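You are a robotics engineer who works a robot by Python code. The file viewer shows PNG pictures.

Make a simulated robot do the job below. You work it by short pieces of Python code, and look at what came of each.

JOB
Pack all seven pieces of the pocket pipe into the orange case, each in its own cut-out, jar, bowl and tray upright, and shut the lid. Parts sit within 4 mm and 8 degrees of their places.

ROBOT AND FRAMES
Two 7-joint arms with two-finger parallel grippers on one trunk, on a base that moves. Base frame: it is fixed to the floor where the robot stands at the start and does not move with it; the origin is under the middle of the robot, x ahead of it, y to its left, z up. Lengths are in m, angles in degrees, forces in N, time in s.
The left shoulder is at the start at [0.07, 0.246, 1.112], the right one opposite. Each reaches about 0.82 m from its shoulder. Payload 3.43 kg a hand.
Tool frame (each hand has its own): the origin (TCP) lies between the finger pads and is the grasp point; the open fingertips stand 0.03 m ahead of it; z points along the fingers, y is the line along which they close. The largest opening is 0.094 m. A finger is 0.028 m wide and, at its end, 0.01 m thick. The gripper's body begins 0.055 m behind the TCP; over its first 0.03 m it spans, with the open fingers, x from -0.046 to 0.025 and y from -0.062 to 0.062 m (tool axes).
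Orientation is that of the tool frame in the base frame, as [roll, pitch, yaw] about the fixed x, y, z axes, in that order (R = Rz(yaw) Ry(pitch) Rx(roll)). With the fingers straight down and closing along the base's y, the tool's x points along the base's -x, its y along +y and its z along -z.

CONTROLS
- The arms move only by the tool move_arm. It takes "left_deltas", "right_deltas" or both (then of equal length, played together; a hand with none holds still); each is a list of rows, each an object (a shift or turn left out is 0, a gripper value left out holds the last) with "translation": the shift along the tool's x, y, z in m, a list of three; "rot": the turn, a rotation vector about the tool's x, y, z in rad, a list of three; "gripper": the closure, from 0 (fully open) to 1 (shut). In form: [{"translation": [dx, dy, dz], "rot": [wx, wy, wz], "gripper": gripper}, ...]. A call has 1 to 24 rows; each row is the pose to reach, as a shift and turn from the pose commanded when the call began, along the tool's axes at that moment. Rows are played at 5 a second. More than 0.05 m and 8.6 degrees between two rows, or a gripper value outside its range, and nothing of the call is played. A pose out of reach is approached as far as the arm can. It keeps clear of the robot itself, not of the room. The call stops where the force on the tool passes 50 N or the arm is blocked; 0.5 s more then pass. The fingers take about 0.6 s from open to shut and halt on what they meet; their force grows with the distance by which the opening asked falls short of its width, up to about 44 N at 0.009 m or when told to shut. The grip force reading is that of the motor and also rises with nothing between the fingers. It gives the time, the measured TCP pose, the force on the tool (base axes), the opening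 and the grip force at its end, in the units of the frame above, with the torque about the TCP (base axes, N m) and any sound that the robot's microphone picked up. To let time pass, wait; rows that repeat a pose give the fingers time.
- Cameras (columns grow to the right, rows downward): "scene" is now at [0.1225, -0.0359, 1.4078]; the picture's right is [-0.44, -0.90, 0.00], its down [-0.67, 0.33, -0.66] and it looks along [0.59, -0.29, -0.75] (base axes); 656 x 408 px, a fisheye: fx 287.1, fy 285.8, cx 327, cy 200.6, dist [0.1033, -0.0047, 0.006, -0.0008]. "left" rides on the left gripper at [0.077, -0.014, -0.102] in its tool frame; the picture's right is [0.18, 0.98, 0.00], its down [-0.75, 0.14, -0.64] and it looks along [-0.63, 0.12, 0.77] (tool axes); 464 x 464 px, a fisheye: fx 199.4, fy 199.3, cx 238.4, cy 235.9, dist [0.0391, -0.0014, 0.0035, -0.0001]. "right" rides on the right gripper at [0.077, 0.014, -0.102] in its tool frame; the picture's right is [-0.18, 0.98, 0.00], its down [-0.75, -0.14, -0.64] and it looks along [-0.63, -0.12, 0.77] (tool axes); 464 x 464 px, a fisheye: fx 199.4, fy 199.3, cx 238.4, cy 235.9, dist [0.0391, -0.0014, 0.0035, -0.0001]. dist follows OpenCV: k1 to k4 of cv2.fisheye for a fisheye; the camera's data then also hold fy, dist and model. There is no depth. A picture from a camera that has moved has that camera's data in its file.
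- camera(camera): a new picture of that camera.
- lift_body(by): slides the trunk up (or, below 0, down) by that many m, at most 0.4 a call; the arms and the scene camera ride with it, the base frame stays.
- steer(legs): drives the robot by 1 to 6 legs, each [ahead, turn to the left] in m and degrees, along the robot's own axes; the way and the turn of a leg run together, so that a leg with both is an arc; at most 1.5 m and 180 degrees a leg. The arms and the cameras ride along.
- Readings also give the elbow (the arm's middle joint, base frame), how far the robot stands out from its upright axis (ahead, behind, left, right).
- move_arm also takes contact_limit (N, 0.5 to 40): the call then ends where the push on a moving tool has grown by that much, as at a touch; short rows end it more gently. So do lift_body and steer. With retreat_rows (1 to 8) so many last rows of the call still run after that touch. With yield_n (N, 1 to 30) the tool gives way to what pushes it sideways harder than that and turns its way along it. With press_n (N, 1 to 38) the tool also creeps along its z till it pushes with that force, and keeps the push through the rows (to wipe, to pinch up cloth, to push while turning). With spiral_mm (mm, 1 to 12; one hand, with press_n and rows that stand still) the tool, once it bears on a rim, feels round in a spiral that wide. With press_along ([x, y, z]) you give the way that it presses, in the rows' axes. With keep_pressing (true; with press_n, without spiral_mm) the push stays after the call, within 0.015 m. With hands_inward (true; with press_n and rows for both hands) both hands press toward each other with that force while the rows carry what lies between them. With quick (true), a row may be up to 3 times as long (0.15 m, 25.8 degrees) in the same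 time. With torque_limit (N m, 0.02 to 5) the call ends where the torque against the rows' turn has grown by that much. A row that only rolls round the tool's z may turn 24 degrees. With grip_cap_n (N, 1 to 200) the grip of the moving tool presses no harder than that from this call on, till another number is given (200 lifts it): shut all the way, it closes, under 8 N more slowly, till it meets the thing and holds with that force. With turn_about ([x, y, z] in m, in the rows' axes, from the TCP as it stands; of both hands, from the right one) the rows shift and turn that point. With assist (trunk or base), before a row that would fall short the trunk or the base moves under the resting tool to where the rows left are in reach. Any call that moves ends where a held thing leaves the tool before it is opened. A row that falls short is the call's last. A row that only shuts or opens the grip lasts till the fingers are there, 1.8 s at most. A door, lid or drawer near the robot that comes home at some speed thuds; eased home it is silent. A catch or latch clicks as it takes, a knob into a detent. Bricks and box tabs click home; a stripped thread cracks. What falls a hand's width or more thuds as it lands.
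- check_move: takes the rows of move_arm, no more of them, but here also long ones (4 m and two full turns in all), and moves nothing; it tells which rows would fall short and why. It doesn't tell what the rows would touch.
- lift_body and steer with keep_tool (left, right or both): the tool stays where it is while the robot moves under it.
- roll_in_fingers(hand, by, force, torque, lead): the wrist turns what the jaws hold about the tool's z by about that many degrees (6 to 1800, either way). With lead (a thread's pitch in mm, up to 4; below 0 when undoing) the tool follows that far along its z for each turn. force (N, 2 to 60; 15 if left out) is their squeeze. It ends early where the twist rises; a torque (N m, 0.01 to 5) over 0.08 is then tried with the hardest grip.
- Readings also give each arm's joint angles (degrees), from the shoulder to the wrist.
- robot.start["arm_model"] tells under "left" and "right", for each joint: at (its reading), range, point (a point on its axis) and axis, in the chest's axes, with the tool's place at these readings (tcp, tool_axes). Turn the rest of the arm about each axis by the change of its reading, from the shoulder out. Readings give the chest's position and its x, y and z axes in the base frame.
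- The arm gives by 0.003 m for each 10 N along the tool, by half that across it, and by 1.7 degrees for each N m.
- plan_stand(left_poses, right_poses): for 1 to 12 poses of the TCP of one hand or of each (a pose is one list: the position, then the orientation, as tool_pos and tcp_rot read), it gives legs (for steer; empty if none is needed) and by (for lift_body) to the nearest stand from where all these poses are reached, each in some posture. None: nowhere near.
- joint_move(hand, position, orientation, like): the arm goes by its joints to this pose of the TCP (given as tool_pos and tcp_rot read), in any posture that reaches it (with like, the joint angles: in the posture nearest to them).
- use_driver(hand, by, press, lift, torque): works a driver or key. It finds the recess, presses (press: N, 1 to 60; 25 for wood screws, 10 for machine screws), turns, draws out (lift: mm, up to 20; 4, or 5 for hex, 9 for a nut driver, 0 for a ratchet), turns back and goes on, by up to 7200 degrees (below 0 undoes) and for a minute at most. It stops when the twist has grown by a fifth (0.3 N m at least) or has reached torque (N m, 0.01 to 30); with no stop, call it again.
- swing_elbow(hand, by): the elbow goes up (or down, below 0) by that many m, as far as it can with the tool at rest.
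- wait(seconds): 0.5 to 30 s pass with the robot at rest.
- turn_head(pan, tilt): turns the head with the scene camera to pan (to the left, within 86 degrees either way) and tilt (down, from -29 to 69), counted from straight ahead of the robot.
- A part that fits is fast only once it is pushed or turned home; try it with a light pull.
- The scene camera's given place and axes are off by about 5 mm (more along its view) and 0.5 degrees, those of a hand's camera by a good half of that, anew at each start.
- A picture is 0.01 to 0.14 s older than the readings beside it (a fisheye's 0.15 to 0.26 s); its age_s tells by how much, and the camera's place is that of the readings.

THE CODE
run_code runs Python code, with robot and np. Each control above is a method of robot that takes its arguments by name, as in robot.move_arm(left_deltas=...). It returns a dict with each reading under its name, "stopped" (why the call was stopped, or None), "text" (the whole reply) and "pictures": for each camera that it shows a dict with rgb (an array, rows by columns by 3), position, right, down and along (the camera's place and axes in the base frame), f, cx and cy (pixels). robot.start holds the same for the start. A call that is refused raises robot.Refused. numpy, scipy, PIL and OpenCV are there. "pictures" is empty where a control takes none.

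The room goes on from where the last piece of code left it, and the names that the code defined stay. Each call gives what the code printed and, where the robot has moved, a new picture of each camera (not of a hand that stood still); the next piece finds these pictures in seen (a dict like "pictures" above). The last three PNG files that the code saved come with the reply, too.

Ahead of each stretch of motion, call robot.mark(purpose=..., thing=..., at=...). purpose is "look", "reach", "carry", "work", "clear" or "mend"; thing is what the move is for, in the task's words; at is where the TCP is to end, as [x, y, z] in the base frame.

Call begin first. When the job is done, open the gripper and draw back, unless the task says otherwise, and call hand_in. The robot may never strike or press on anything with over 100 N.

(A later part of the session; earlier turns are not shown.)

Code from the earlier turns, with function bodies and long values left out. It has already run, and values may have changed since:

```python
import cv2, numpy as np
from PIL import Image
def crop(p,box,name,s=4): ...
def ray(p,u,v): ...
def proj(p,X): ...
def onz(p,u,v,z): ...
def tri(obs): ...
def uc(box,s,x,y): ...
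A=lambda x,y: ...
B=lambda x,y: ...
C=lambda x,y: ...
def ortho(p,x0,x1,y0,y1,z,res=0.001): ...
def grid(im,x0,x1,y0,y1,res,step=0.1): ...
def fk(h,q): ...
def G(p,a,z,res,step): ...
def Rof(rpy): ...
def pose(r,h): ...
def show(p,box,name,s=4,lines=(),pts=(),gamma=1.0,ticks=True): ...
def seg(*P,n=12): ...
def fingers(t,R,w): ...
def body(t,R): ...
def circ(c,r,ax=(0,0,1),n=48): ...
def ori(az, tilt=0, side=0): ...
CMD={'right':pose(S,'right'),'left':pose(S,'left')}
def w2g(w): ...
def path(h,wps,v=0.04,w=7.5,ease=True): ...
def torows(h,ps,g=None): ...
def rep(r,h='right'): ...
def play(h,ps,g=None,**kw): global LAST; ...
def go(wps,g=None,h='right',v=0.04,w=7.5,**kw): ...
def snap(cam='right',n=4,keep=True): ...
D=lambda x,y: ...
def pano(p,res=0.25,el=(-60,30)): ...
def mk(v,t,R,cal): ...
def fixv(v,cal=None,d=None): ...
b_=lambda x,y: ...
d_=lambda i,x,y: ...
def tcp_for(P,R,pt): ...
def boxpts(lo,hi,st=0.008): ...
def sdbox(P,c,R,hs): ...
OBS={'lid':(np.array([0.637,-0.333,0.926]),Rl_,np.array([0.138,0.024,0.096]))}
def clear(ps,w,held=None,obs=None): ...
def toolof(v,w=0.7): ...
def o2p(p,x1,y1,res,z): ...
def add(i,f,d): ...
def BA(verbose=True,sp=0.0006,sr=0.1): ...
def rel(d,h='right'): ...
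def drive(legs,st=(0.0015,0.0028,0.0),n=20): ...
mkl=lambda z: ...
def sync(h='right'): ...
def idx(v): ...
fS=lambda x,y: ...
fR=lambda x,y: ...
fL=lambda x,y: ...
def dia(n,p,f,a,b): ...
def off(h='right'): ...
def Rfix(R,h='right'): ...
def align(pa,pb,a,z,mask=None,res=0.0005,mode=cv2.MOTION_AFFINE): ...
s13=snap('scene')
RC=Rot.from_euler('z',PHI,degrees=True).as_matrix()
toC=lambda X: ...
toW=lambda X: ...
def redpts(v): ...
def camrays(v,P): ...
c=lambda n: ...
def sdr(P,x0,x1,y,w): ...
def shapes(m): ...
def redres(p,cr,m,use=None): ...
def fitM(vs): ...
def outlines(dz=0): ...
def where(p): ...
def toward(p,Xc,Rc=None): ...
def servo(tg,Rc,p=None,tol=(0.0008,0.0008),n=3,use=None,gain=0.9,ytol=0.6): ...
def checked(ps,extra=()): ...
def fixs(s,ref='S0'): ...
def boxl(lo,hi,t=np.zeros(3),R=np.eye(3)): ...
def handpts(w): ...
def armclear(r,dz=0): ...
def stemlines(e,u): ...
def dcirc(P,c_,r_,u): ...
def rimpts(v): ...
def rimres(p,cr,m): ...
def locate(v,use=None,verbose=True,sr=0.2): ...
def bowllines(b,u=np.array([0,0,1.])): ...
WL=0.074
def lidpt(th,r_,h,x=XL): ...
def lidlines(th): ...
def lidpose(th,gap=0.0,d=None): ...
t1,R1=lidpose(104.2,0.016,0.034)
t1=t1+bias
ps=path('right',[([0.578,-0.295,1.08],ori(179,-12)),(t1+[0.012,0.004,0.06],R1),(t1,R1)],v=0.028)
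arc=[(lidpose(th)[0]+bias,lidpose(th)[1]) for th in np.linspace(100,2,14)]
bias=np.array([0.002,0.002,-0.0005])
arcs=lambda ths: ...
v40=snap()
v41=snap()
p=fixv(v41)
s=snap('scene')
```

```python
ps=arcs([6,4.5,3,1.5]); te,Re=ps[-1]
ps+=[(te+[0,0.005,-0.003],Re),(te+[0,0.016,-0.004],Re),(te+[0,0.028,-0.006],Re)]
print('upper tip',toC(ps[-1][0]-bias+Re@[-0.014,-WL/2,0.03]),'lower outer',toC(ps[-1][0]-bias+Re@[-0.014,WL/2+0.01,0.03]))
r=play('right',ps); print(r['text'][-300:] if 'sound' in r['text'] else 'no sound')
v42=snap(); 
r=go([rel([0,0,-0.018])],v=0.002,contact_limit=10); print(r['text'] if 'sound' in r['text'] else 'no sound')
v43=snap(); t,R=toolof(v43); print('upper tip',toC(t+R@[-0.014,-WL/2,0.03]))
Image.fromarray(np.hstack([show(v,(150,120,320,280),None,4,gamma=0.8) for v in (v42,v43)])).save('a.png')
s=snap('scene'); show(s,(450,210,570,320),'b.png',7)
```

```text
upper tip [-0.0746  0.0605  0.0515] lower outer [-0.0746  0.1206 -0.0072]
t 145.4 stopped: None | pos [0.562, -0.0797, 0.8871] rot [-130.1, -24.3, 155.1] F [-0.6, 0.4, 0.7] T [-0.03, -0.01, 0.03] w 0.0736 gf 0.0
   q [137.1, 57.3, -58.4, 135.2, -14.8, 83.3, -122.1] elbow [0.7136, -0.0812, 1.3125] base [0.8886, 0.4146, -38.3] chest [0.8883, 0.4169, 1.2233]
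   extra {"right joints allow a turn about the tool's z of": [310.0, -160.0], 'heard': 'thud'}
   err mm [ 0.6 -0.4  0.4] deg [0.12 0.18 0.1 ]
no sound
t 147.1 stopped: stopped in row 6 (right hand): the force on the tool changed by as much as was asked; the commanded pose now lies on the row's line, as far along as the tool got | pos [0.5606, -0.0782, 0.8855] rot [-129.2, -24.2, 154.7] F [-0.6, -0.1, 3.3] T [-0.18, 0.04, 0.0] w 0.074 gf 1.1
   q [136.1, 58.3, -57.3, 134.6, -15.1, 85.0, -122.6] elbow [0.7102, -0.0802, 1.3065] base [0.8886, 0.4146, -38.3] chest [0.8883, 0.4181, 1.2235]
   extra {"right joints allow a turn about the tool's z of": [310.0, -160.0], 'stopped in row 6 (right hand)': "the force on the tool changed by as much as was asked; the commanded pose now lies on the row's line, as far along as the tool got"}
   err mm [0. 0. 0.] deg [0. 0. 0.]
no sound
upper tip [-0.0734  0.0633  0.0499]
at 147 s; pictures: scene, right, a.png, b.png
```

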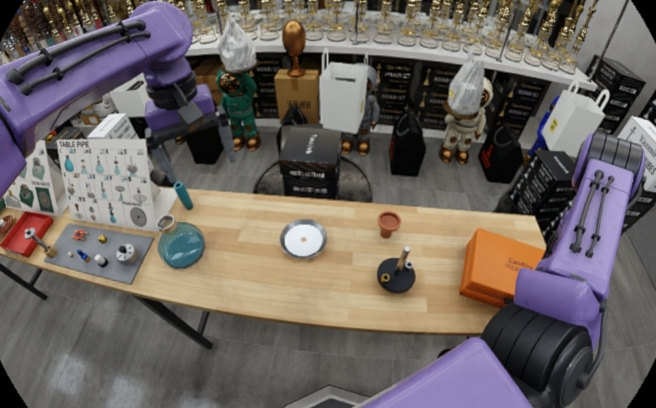

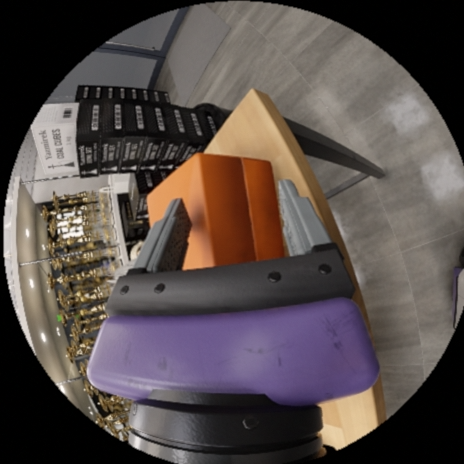

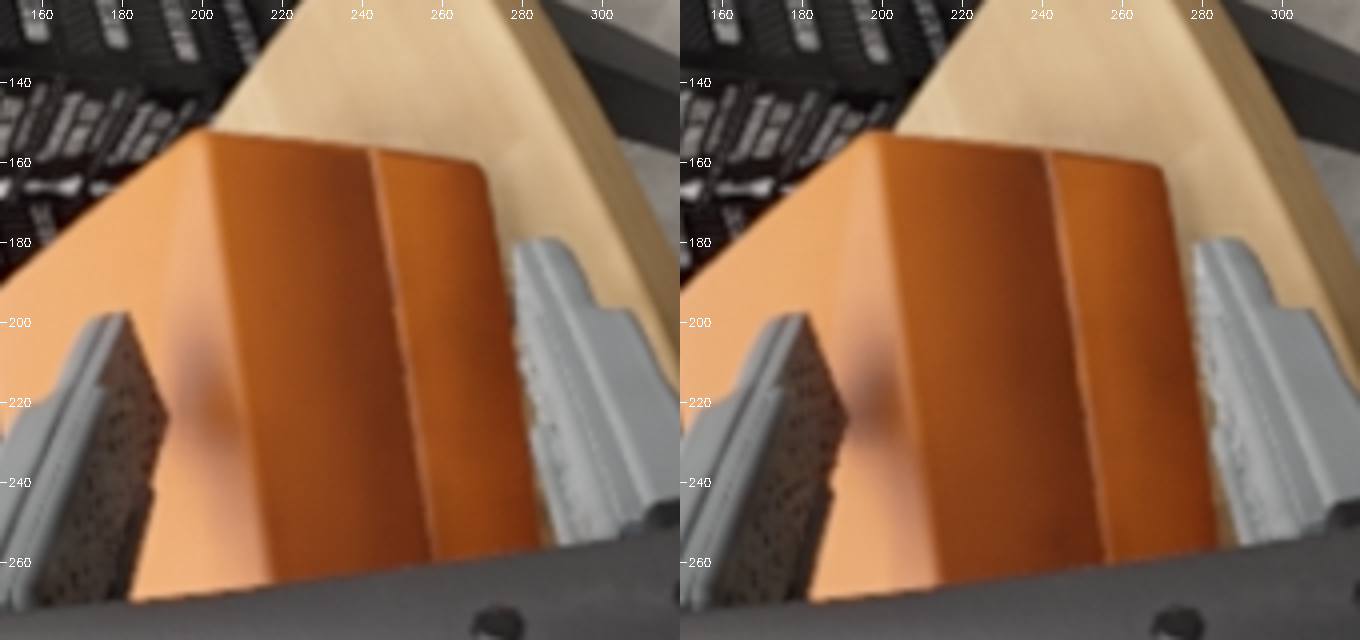

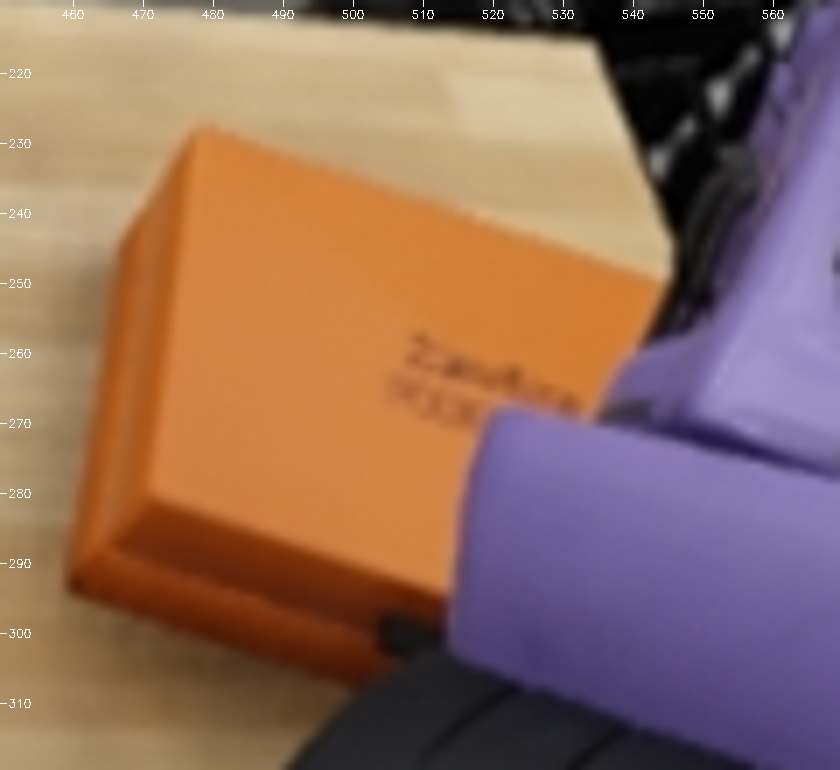

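```python
t0=CMD['right'][0]
ps=path('right',[rel([0,0.004,0.04]),(t0+[-0.025,-0.015,0.17],RC@ori(180,-28,32))],v=0.03)
OBS={'shut':(toW([0.0025,-0.003,0.004]),RC,np.array([0.135,0.09,0.046]))}; clear(ps,0.094)
if checked(ps):
    robot.mark(purpose='clear',thing='lid',at=ps[-1][0].tolist())
    r=play('right',ps,0.0)
    v44=snap(); show(v44,(120,80,400,300),'a.png',4,gamma=0.8)
    s=snap('scene'); Image.fromarray(np.vstack([show(q,(260,175,600,335),None,4) for q in (s13,s)])).save('b.png')
```

```text
shut [21, 40, 44, 59, 81, 104, 116]
7 right hand would fall short: row 3, 4, 5, 6, 7 (row 3: joint 4 at its end (1 is at the shoulder); short by 0.009 m and 1.0 degrees; another posture of the arm reaches the last pose; with assist the robot looks for a place from which the rows are in reach)
at 147 s; pictures: scene
```

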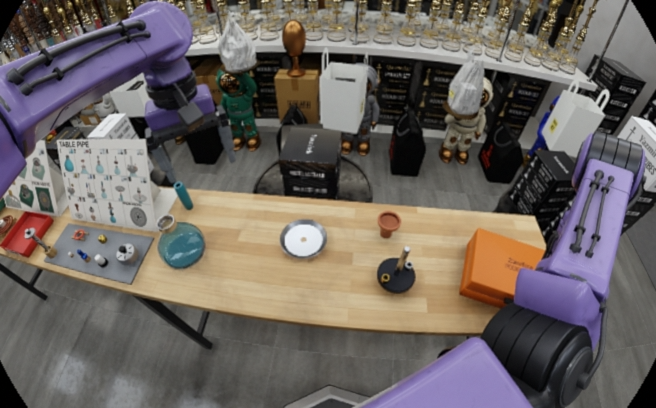

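```python
ps=path('right',[(t0+[-0.012,0.0,0.03],RC@ori(180,-33,43)),(t0+[-0.085,-0.01,0.17],RC@ori(180,-22,32))],v=0.03); clear(ps,0.094)
if checked(ps):
    robot.mark(purpose='clear',thing='lid',at=ps[-1][0].tolist())
    r=play('right',ps,0.0)
    v44=snap(); show(v44,(120,80,400,300),'a.png',4,gamma=0.8)
    s=snap('scene'); Image.fromarray(np.vstack([show(q,(260,175,600,335),None,4) for q in (s13,s)])).save('b.png')
```

```text
shut [19, 38, 40, 50, 67, 87, 108, 120]
8 every row is in reach
t 149.2 stopped: None | pos [0.4756, -0.0904, 1.0541] rot [-147.1, -18.2, 168.8] F [0.9, -0.3, -0.5] T [0.01, -0.01, 0.02] w 0.0941 gf 0.1
   q [151.1, 26.6, -102.1, 133.0, -77.4, 44.7, -60.7] elbow [0.7834, -0.0133, 1.4419] base [0.8886, 0.4146, -38.3] chest [0.8885, 0.4179, 1.2226]
   extra {"right joints allow a turn about the tool's z of": [240.0, -110.0]}
   err mm [ 0.  -2.2 -1.4] deg [ 0.94 -0.52 -0.32]
at 149 s; pictures: scene, right, a.png, b.png
```

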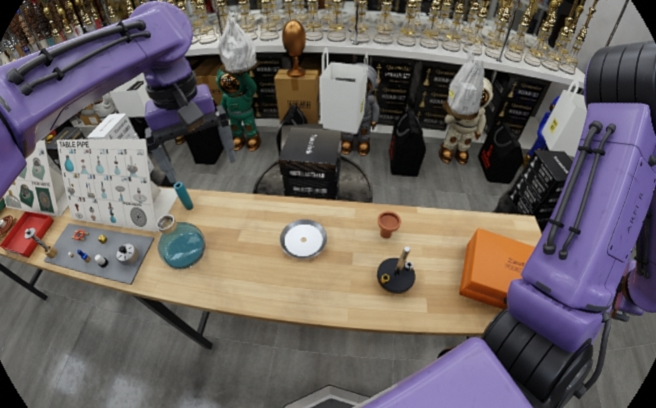

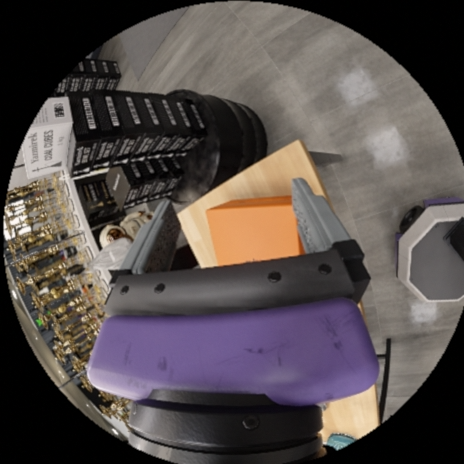

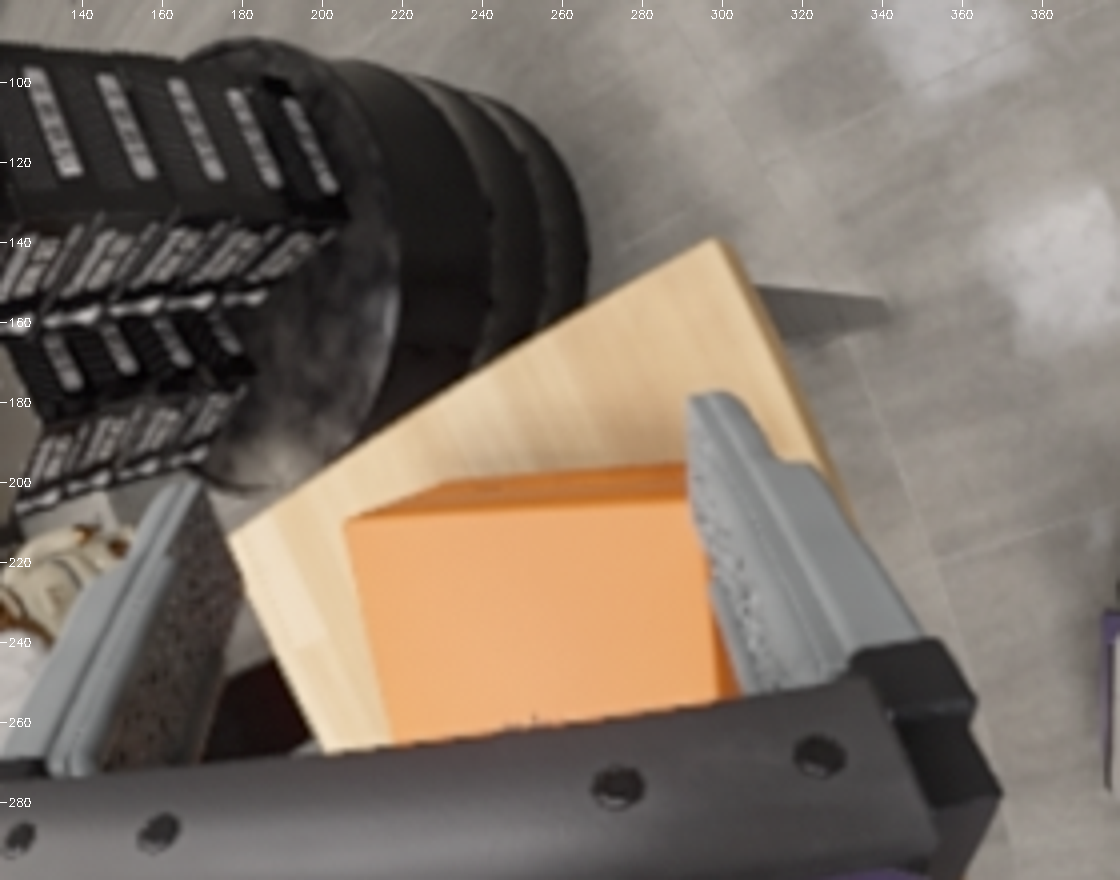

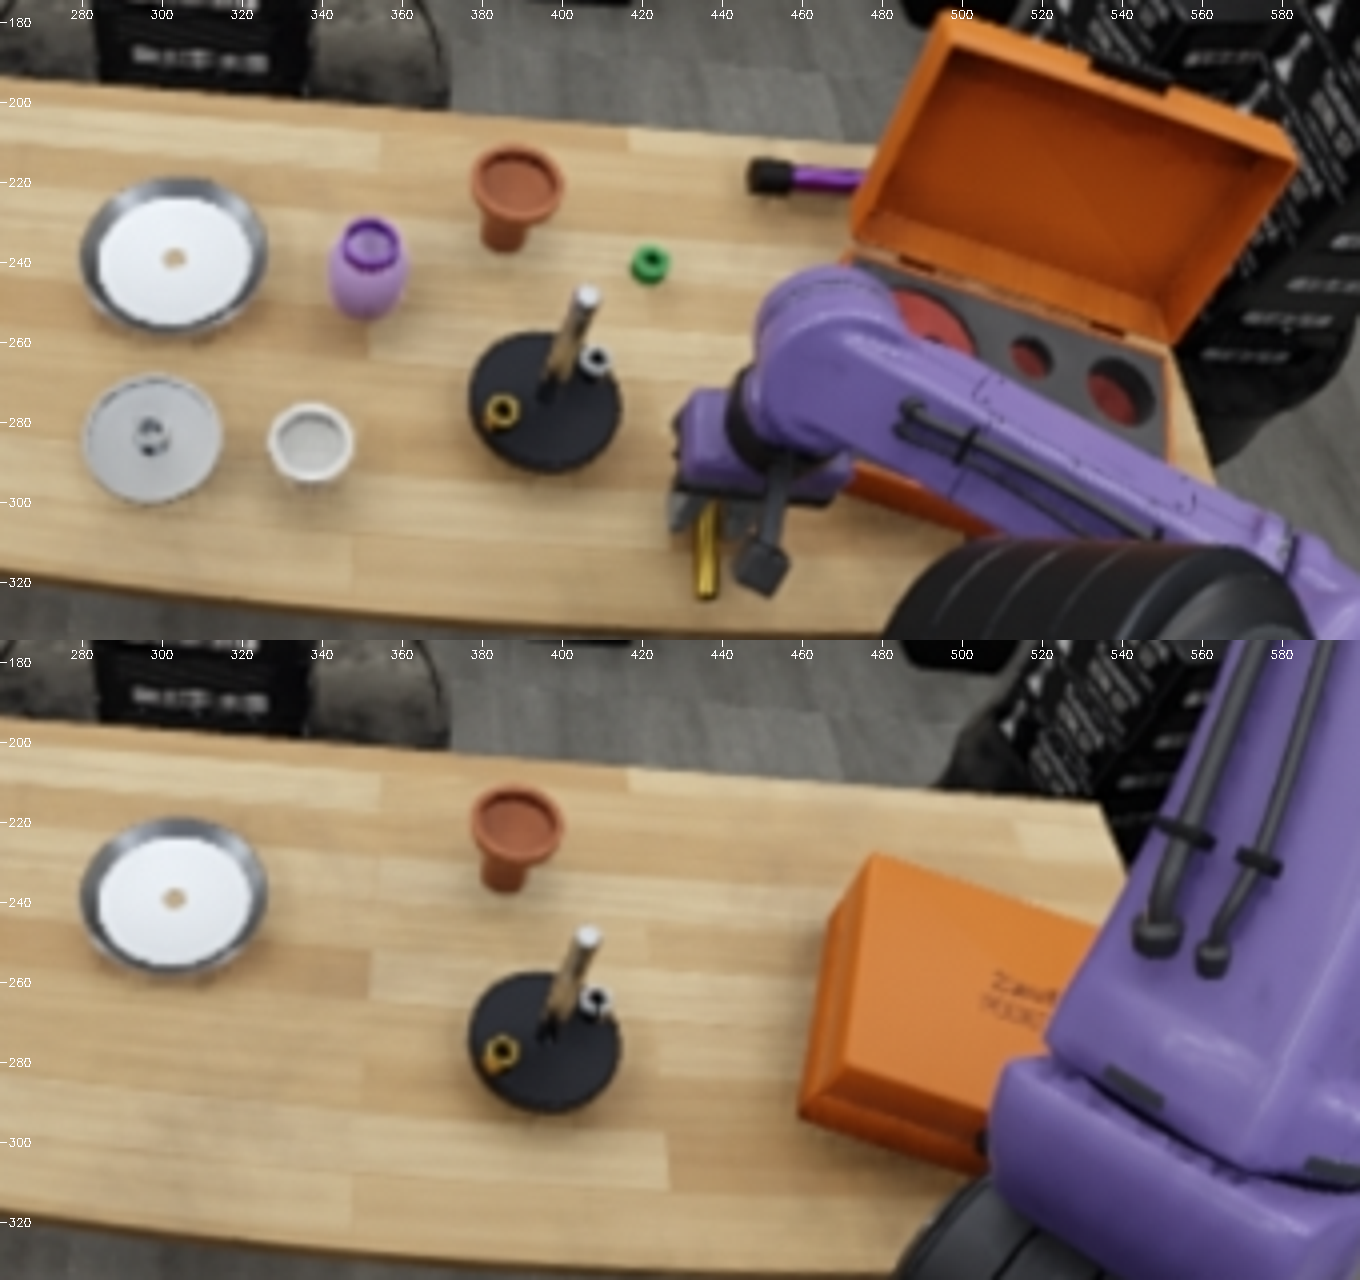

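Request:
hand_in()

```text
Handed in.
```

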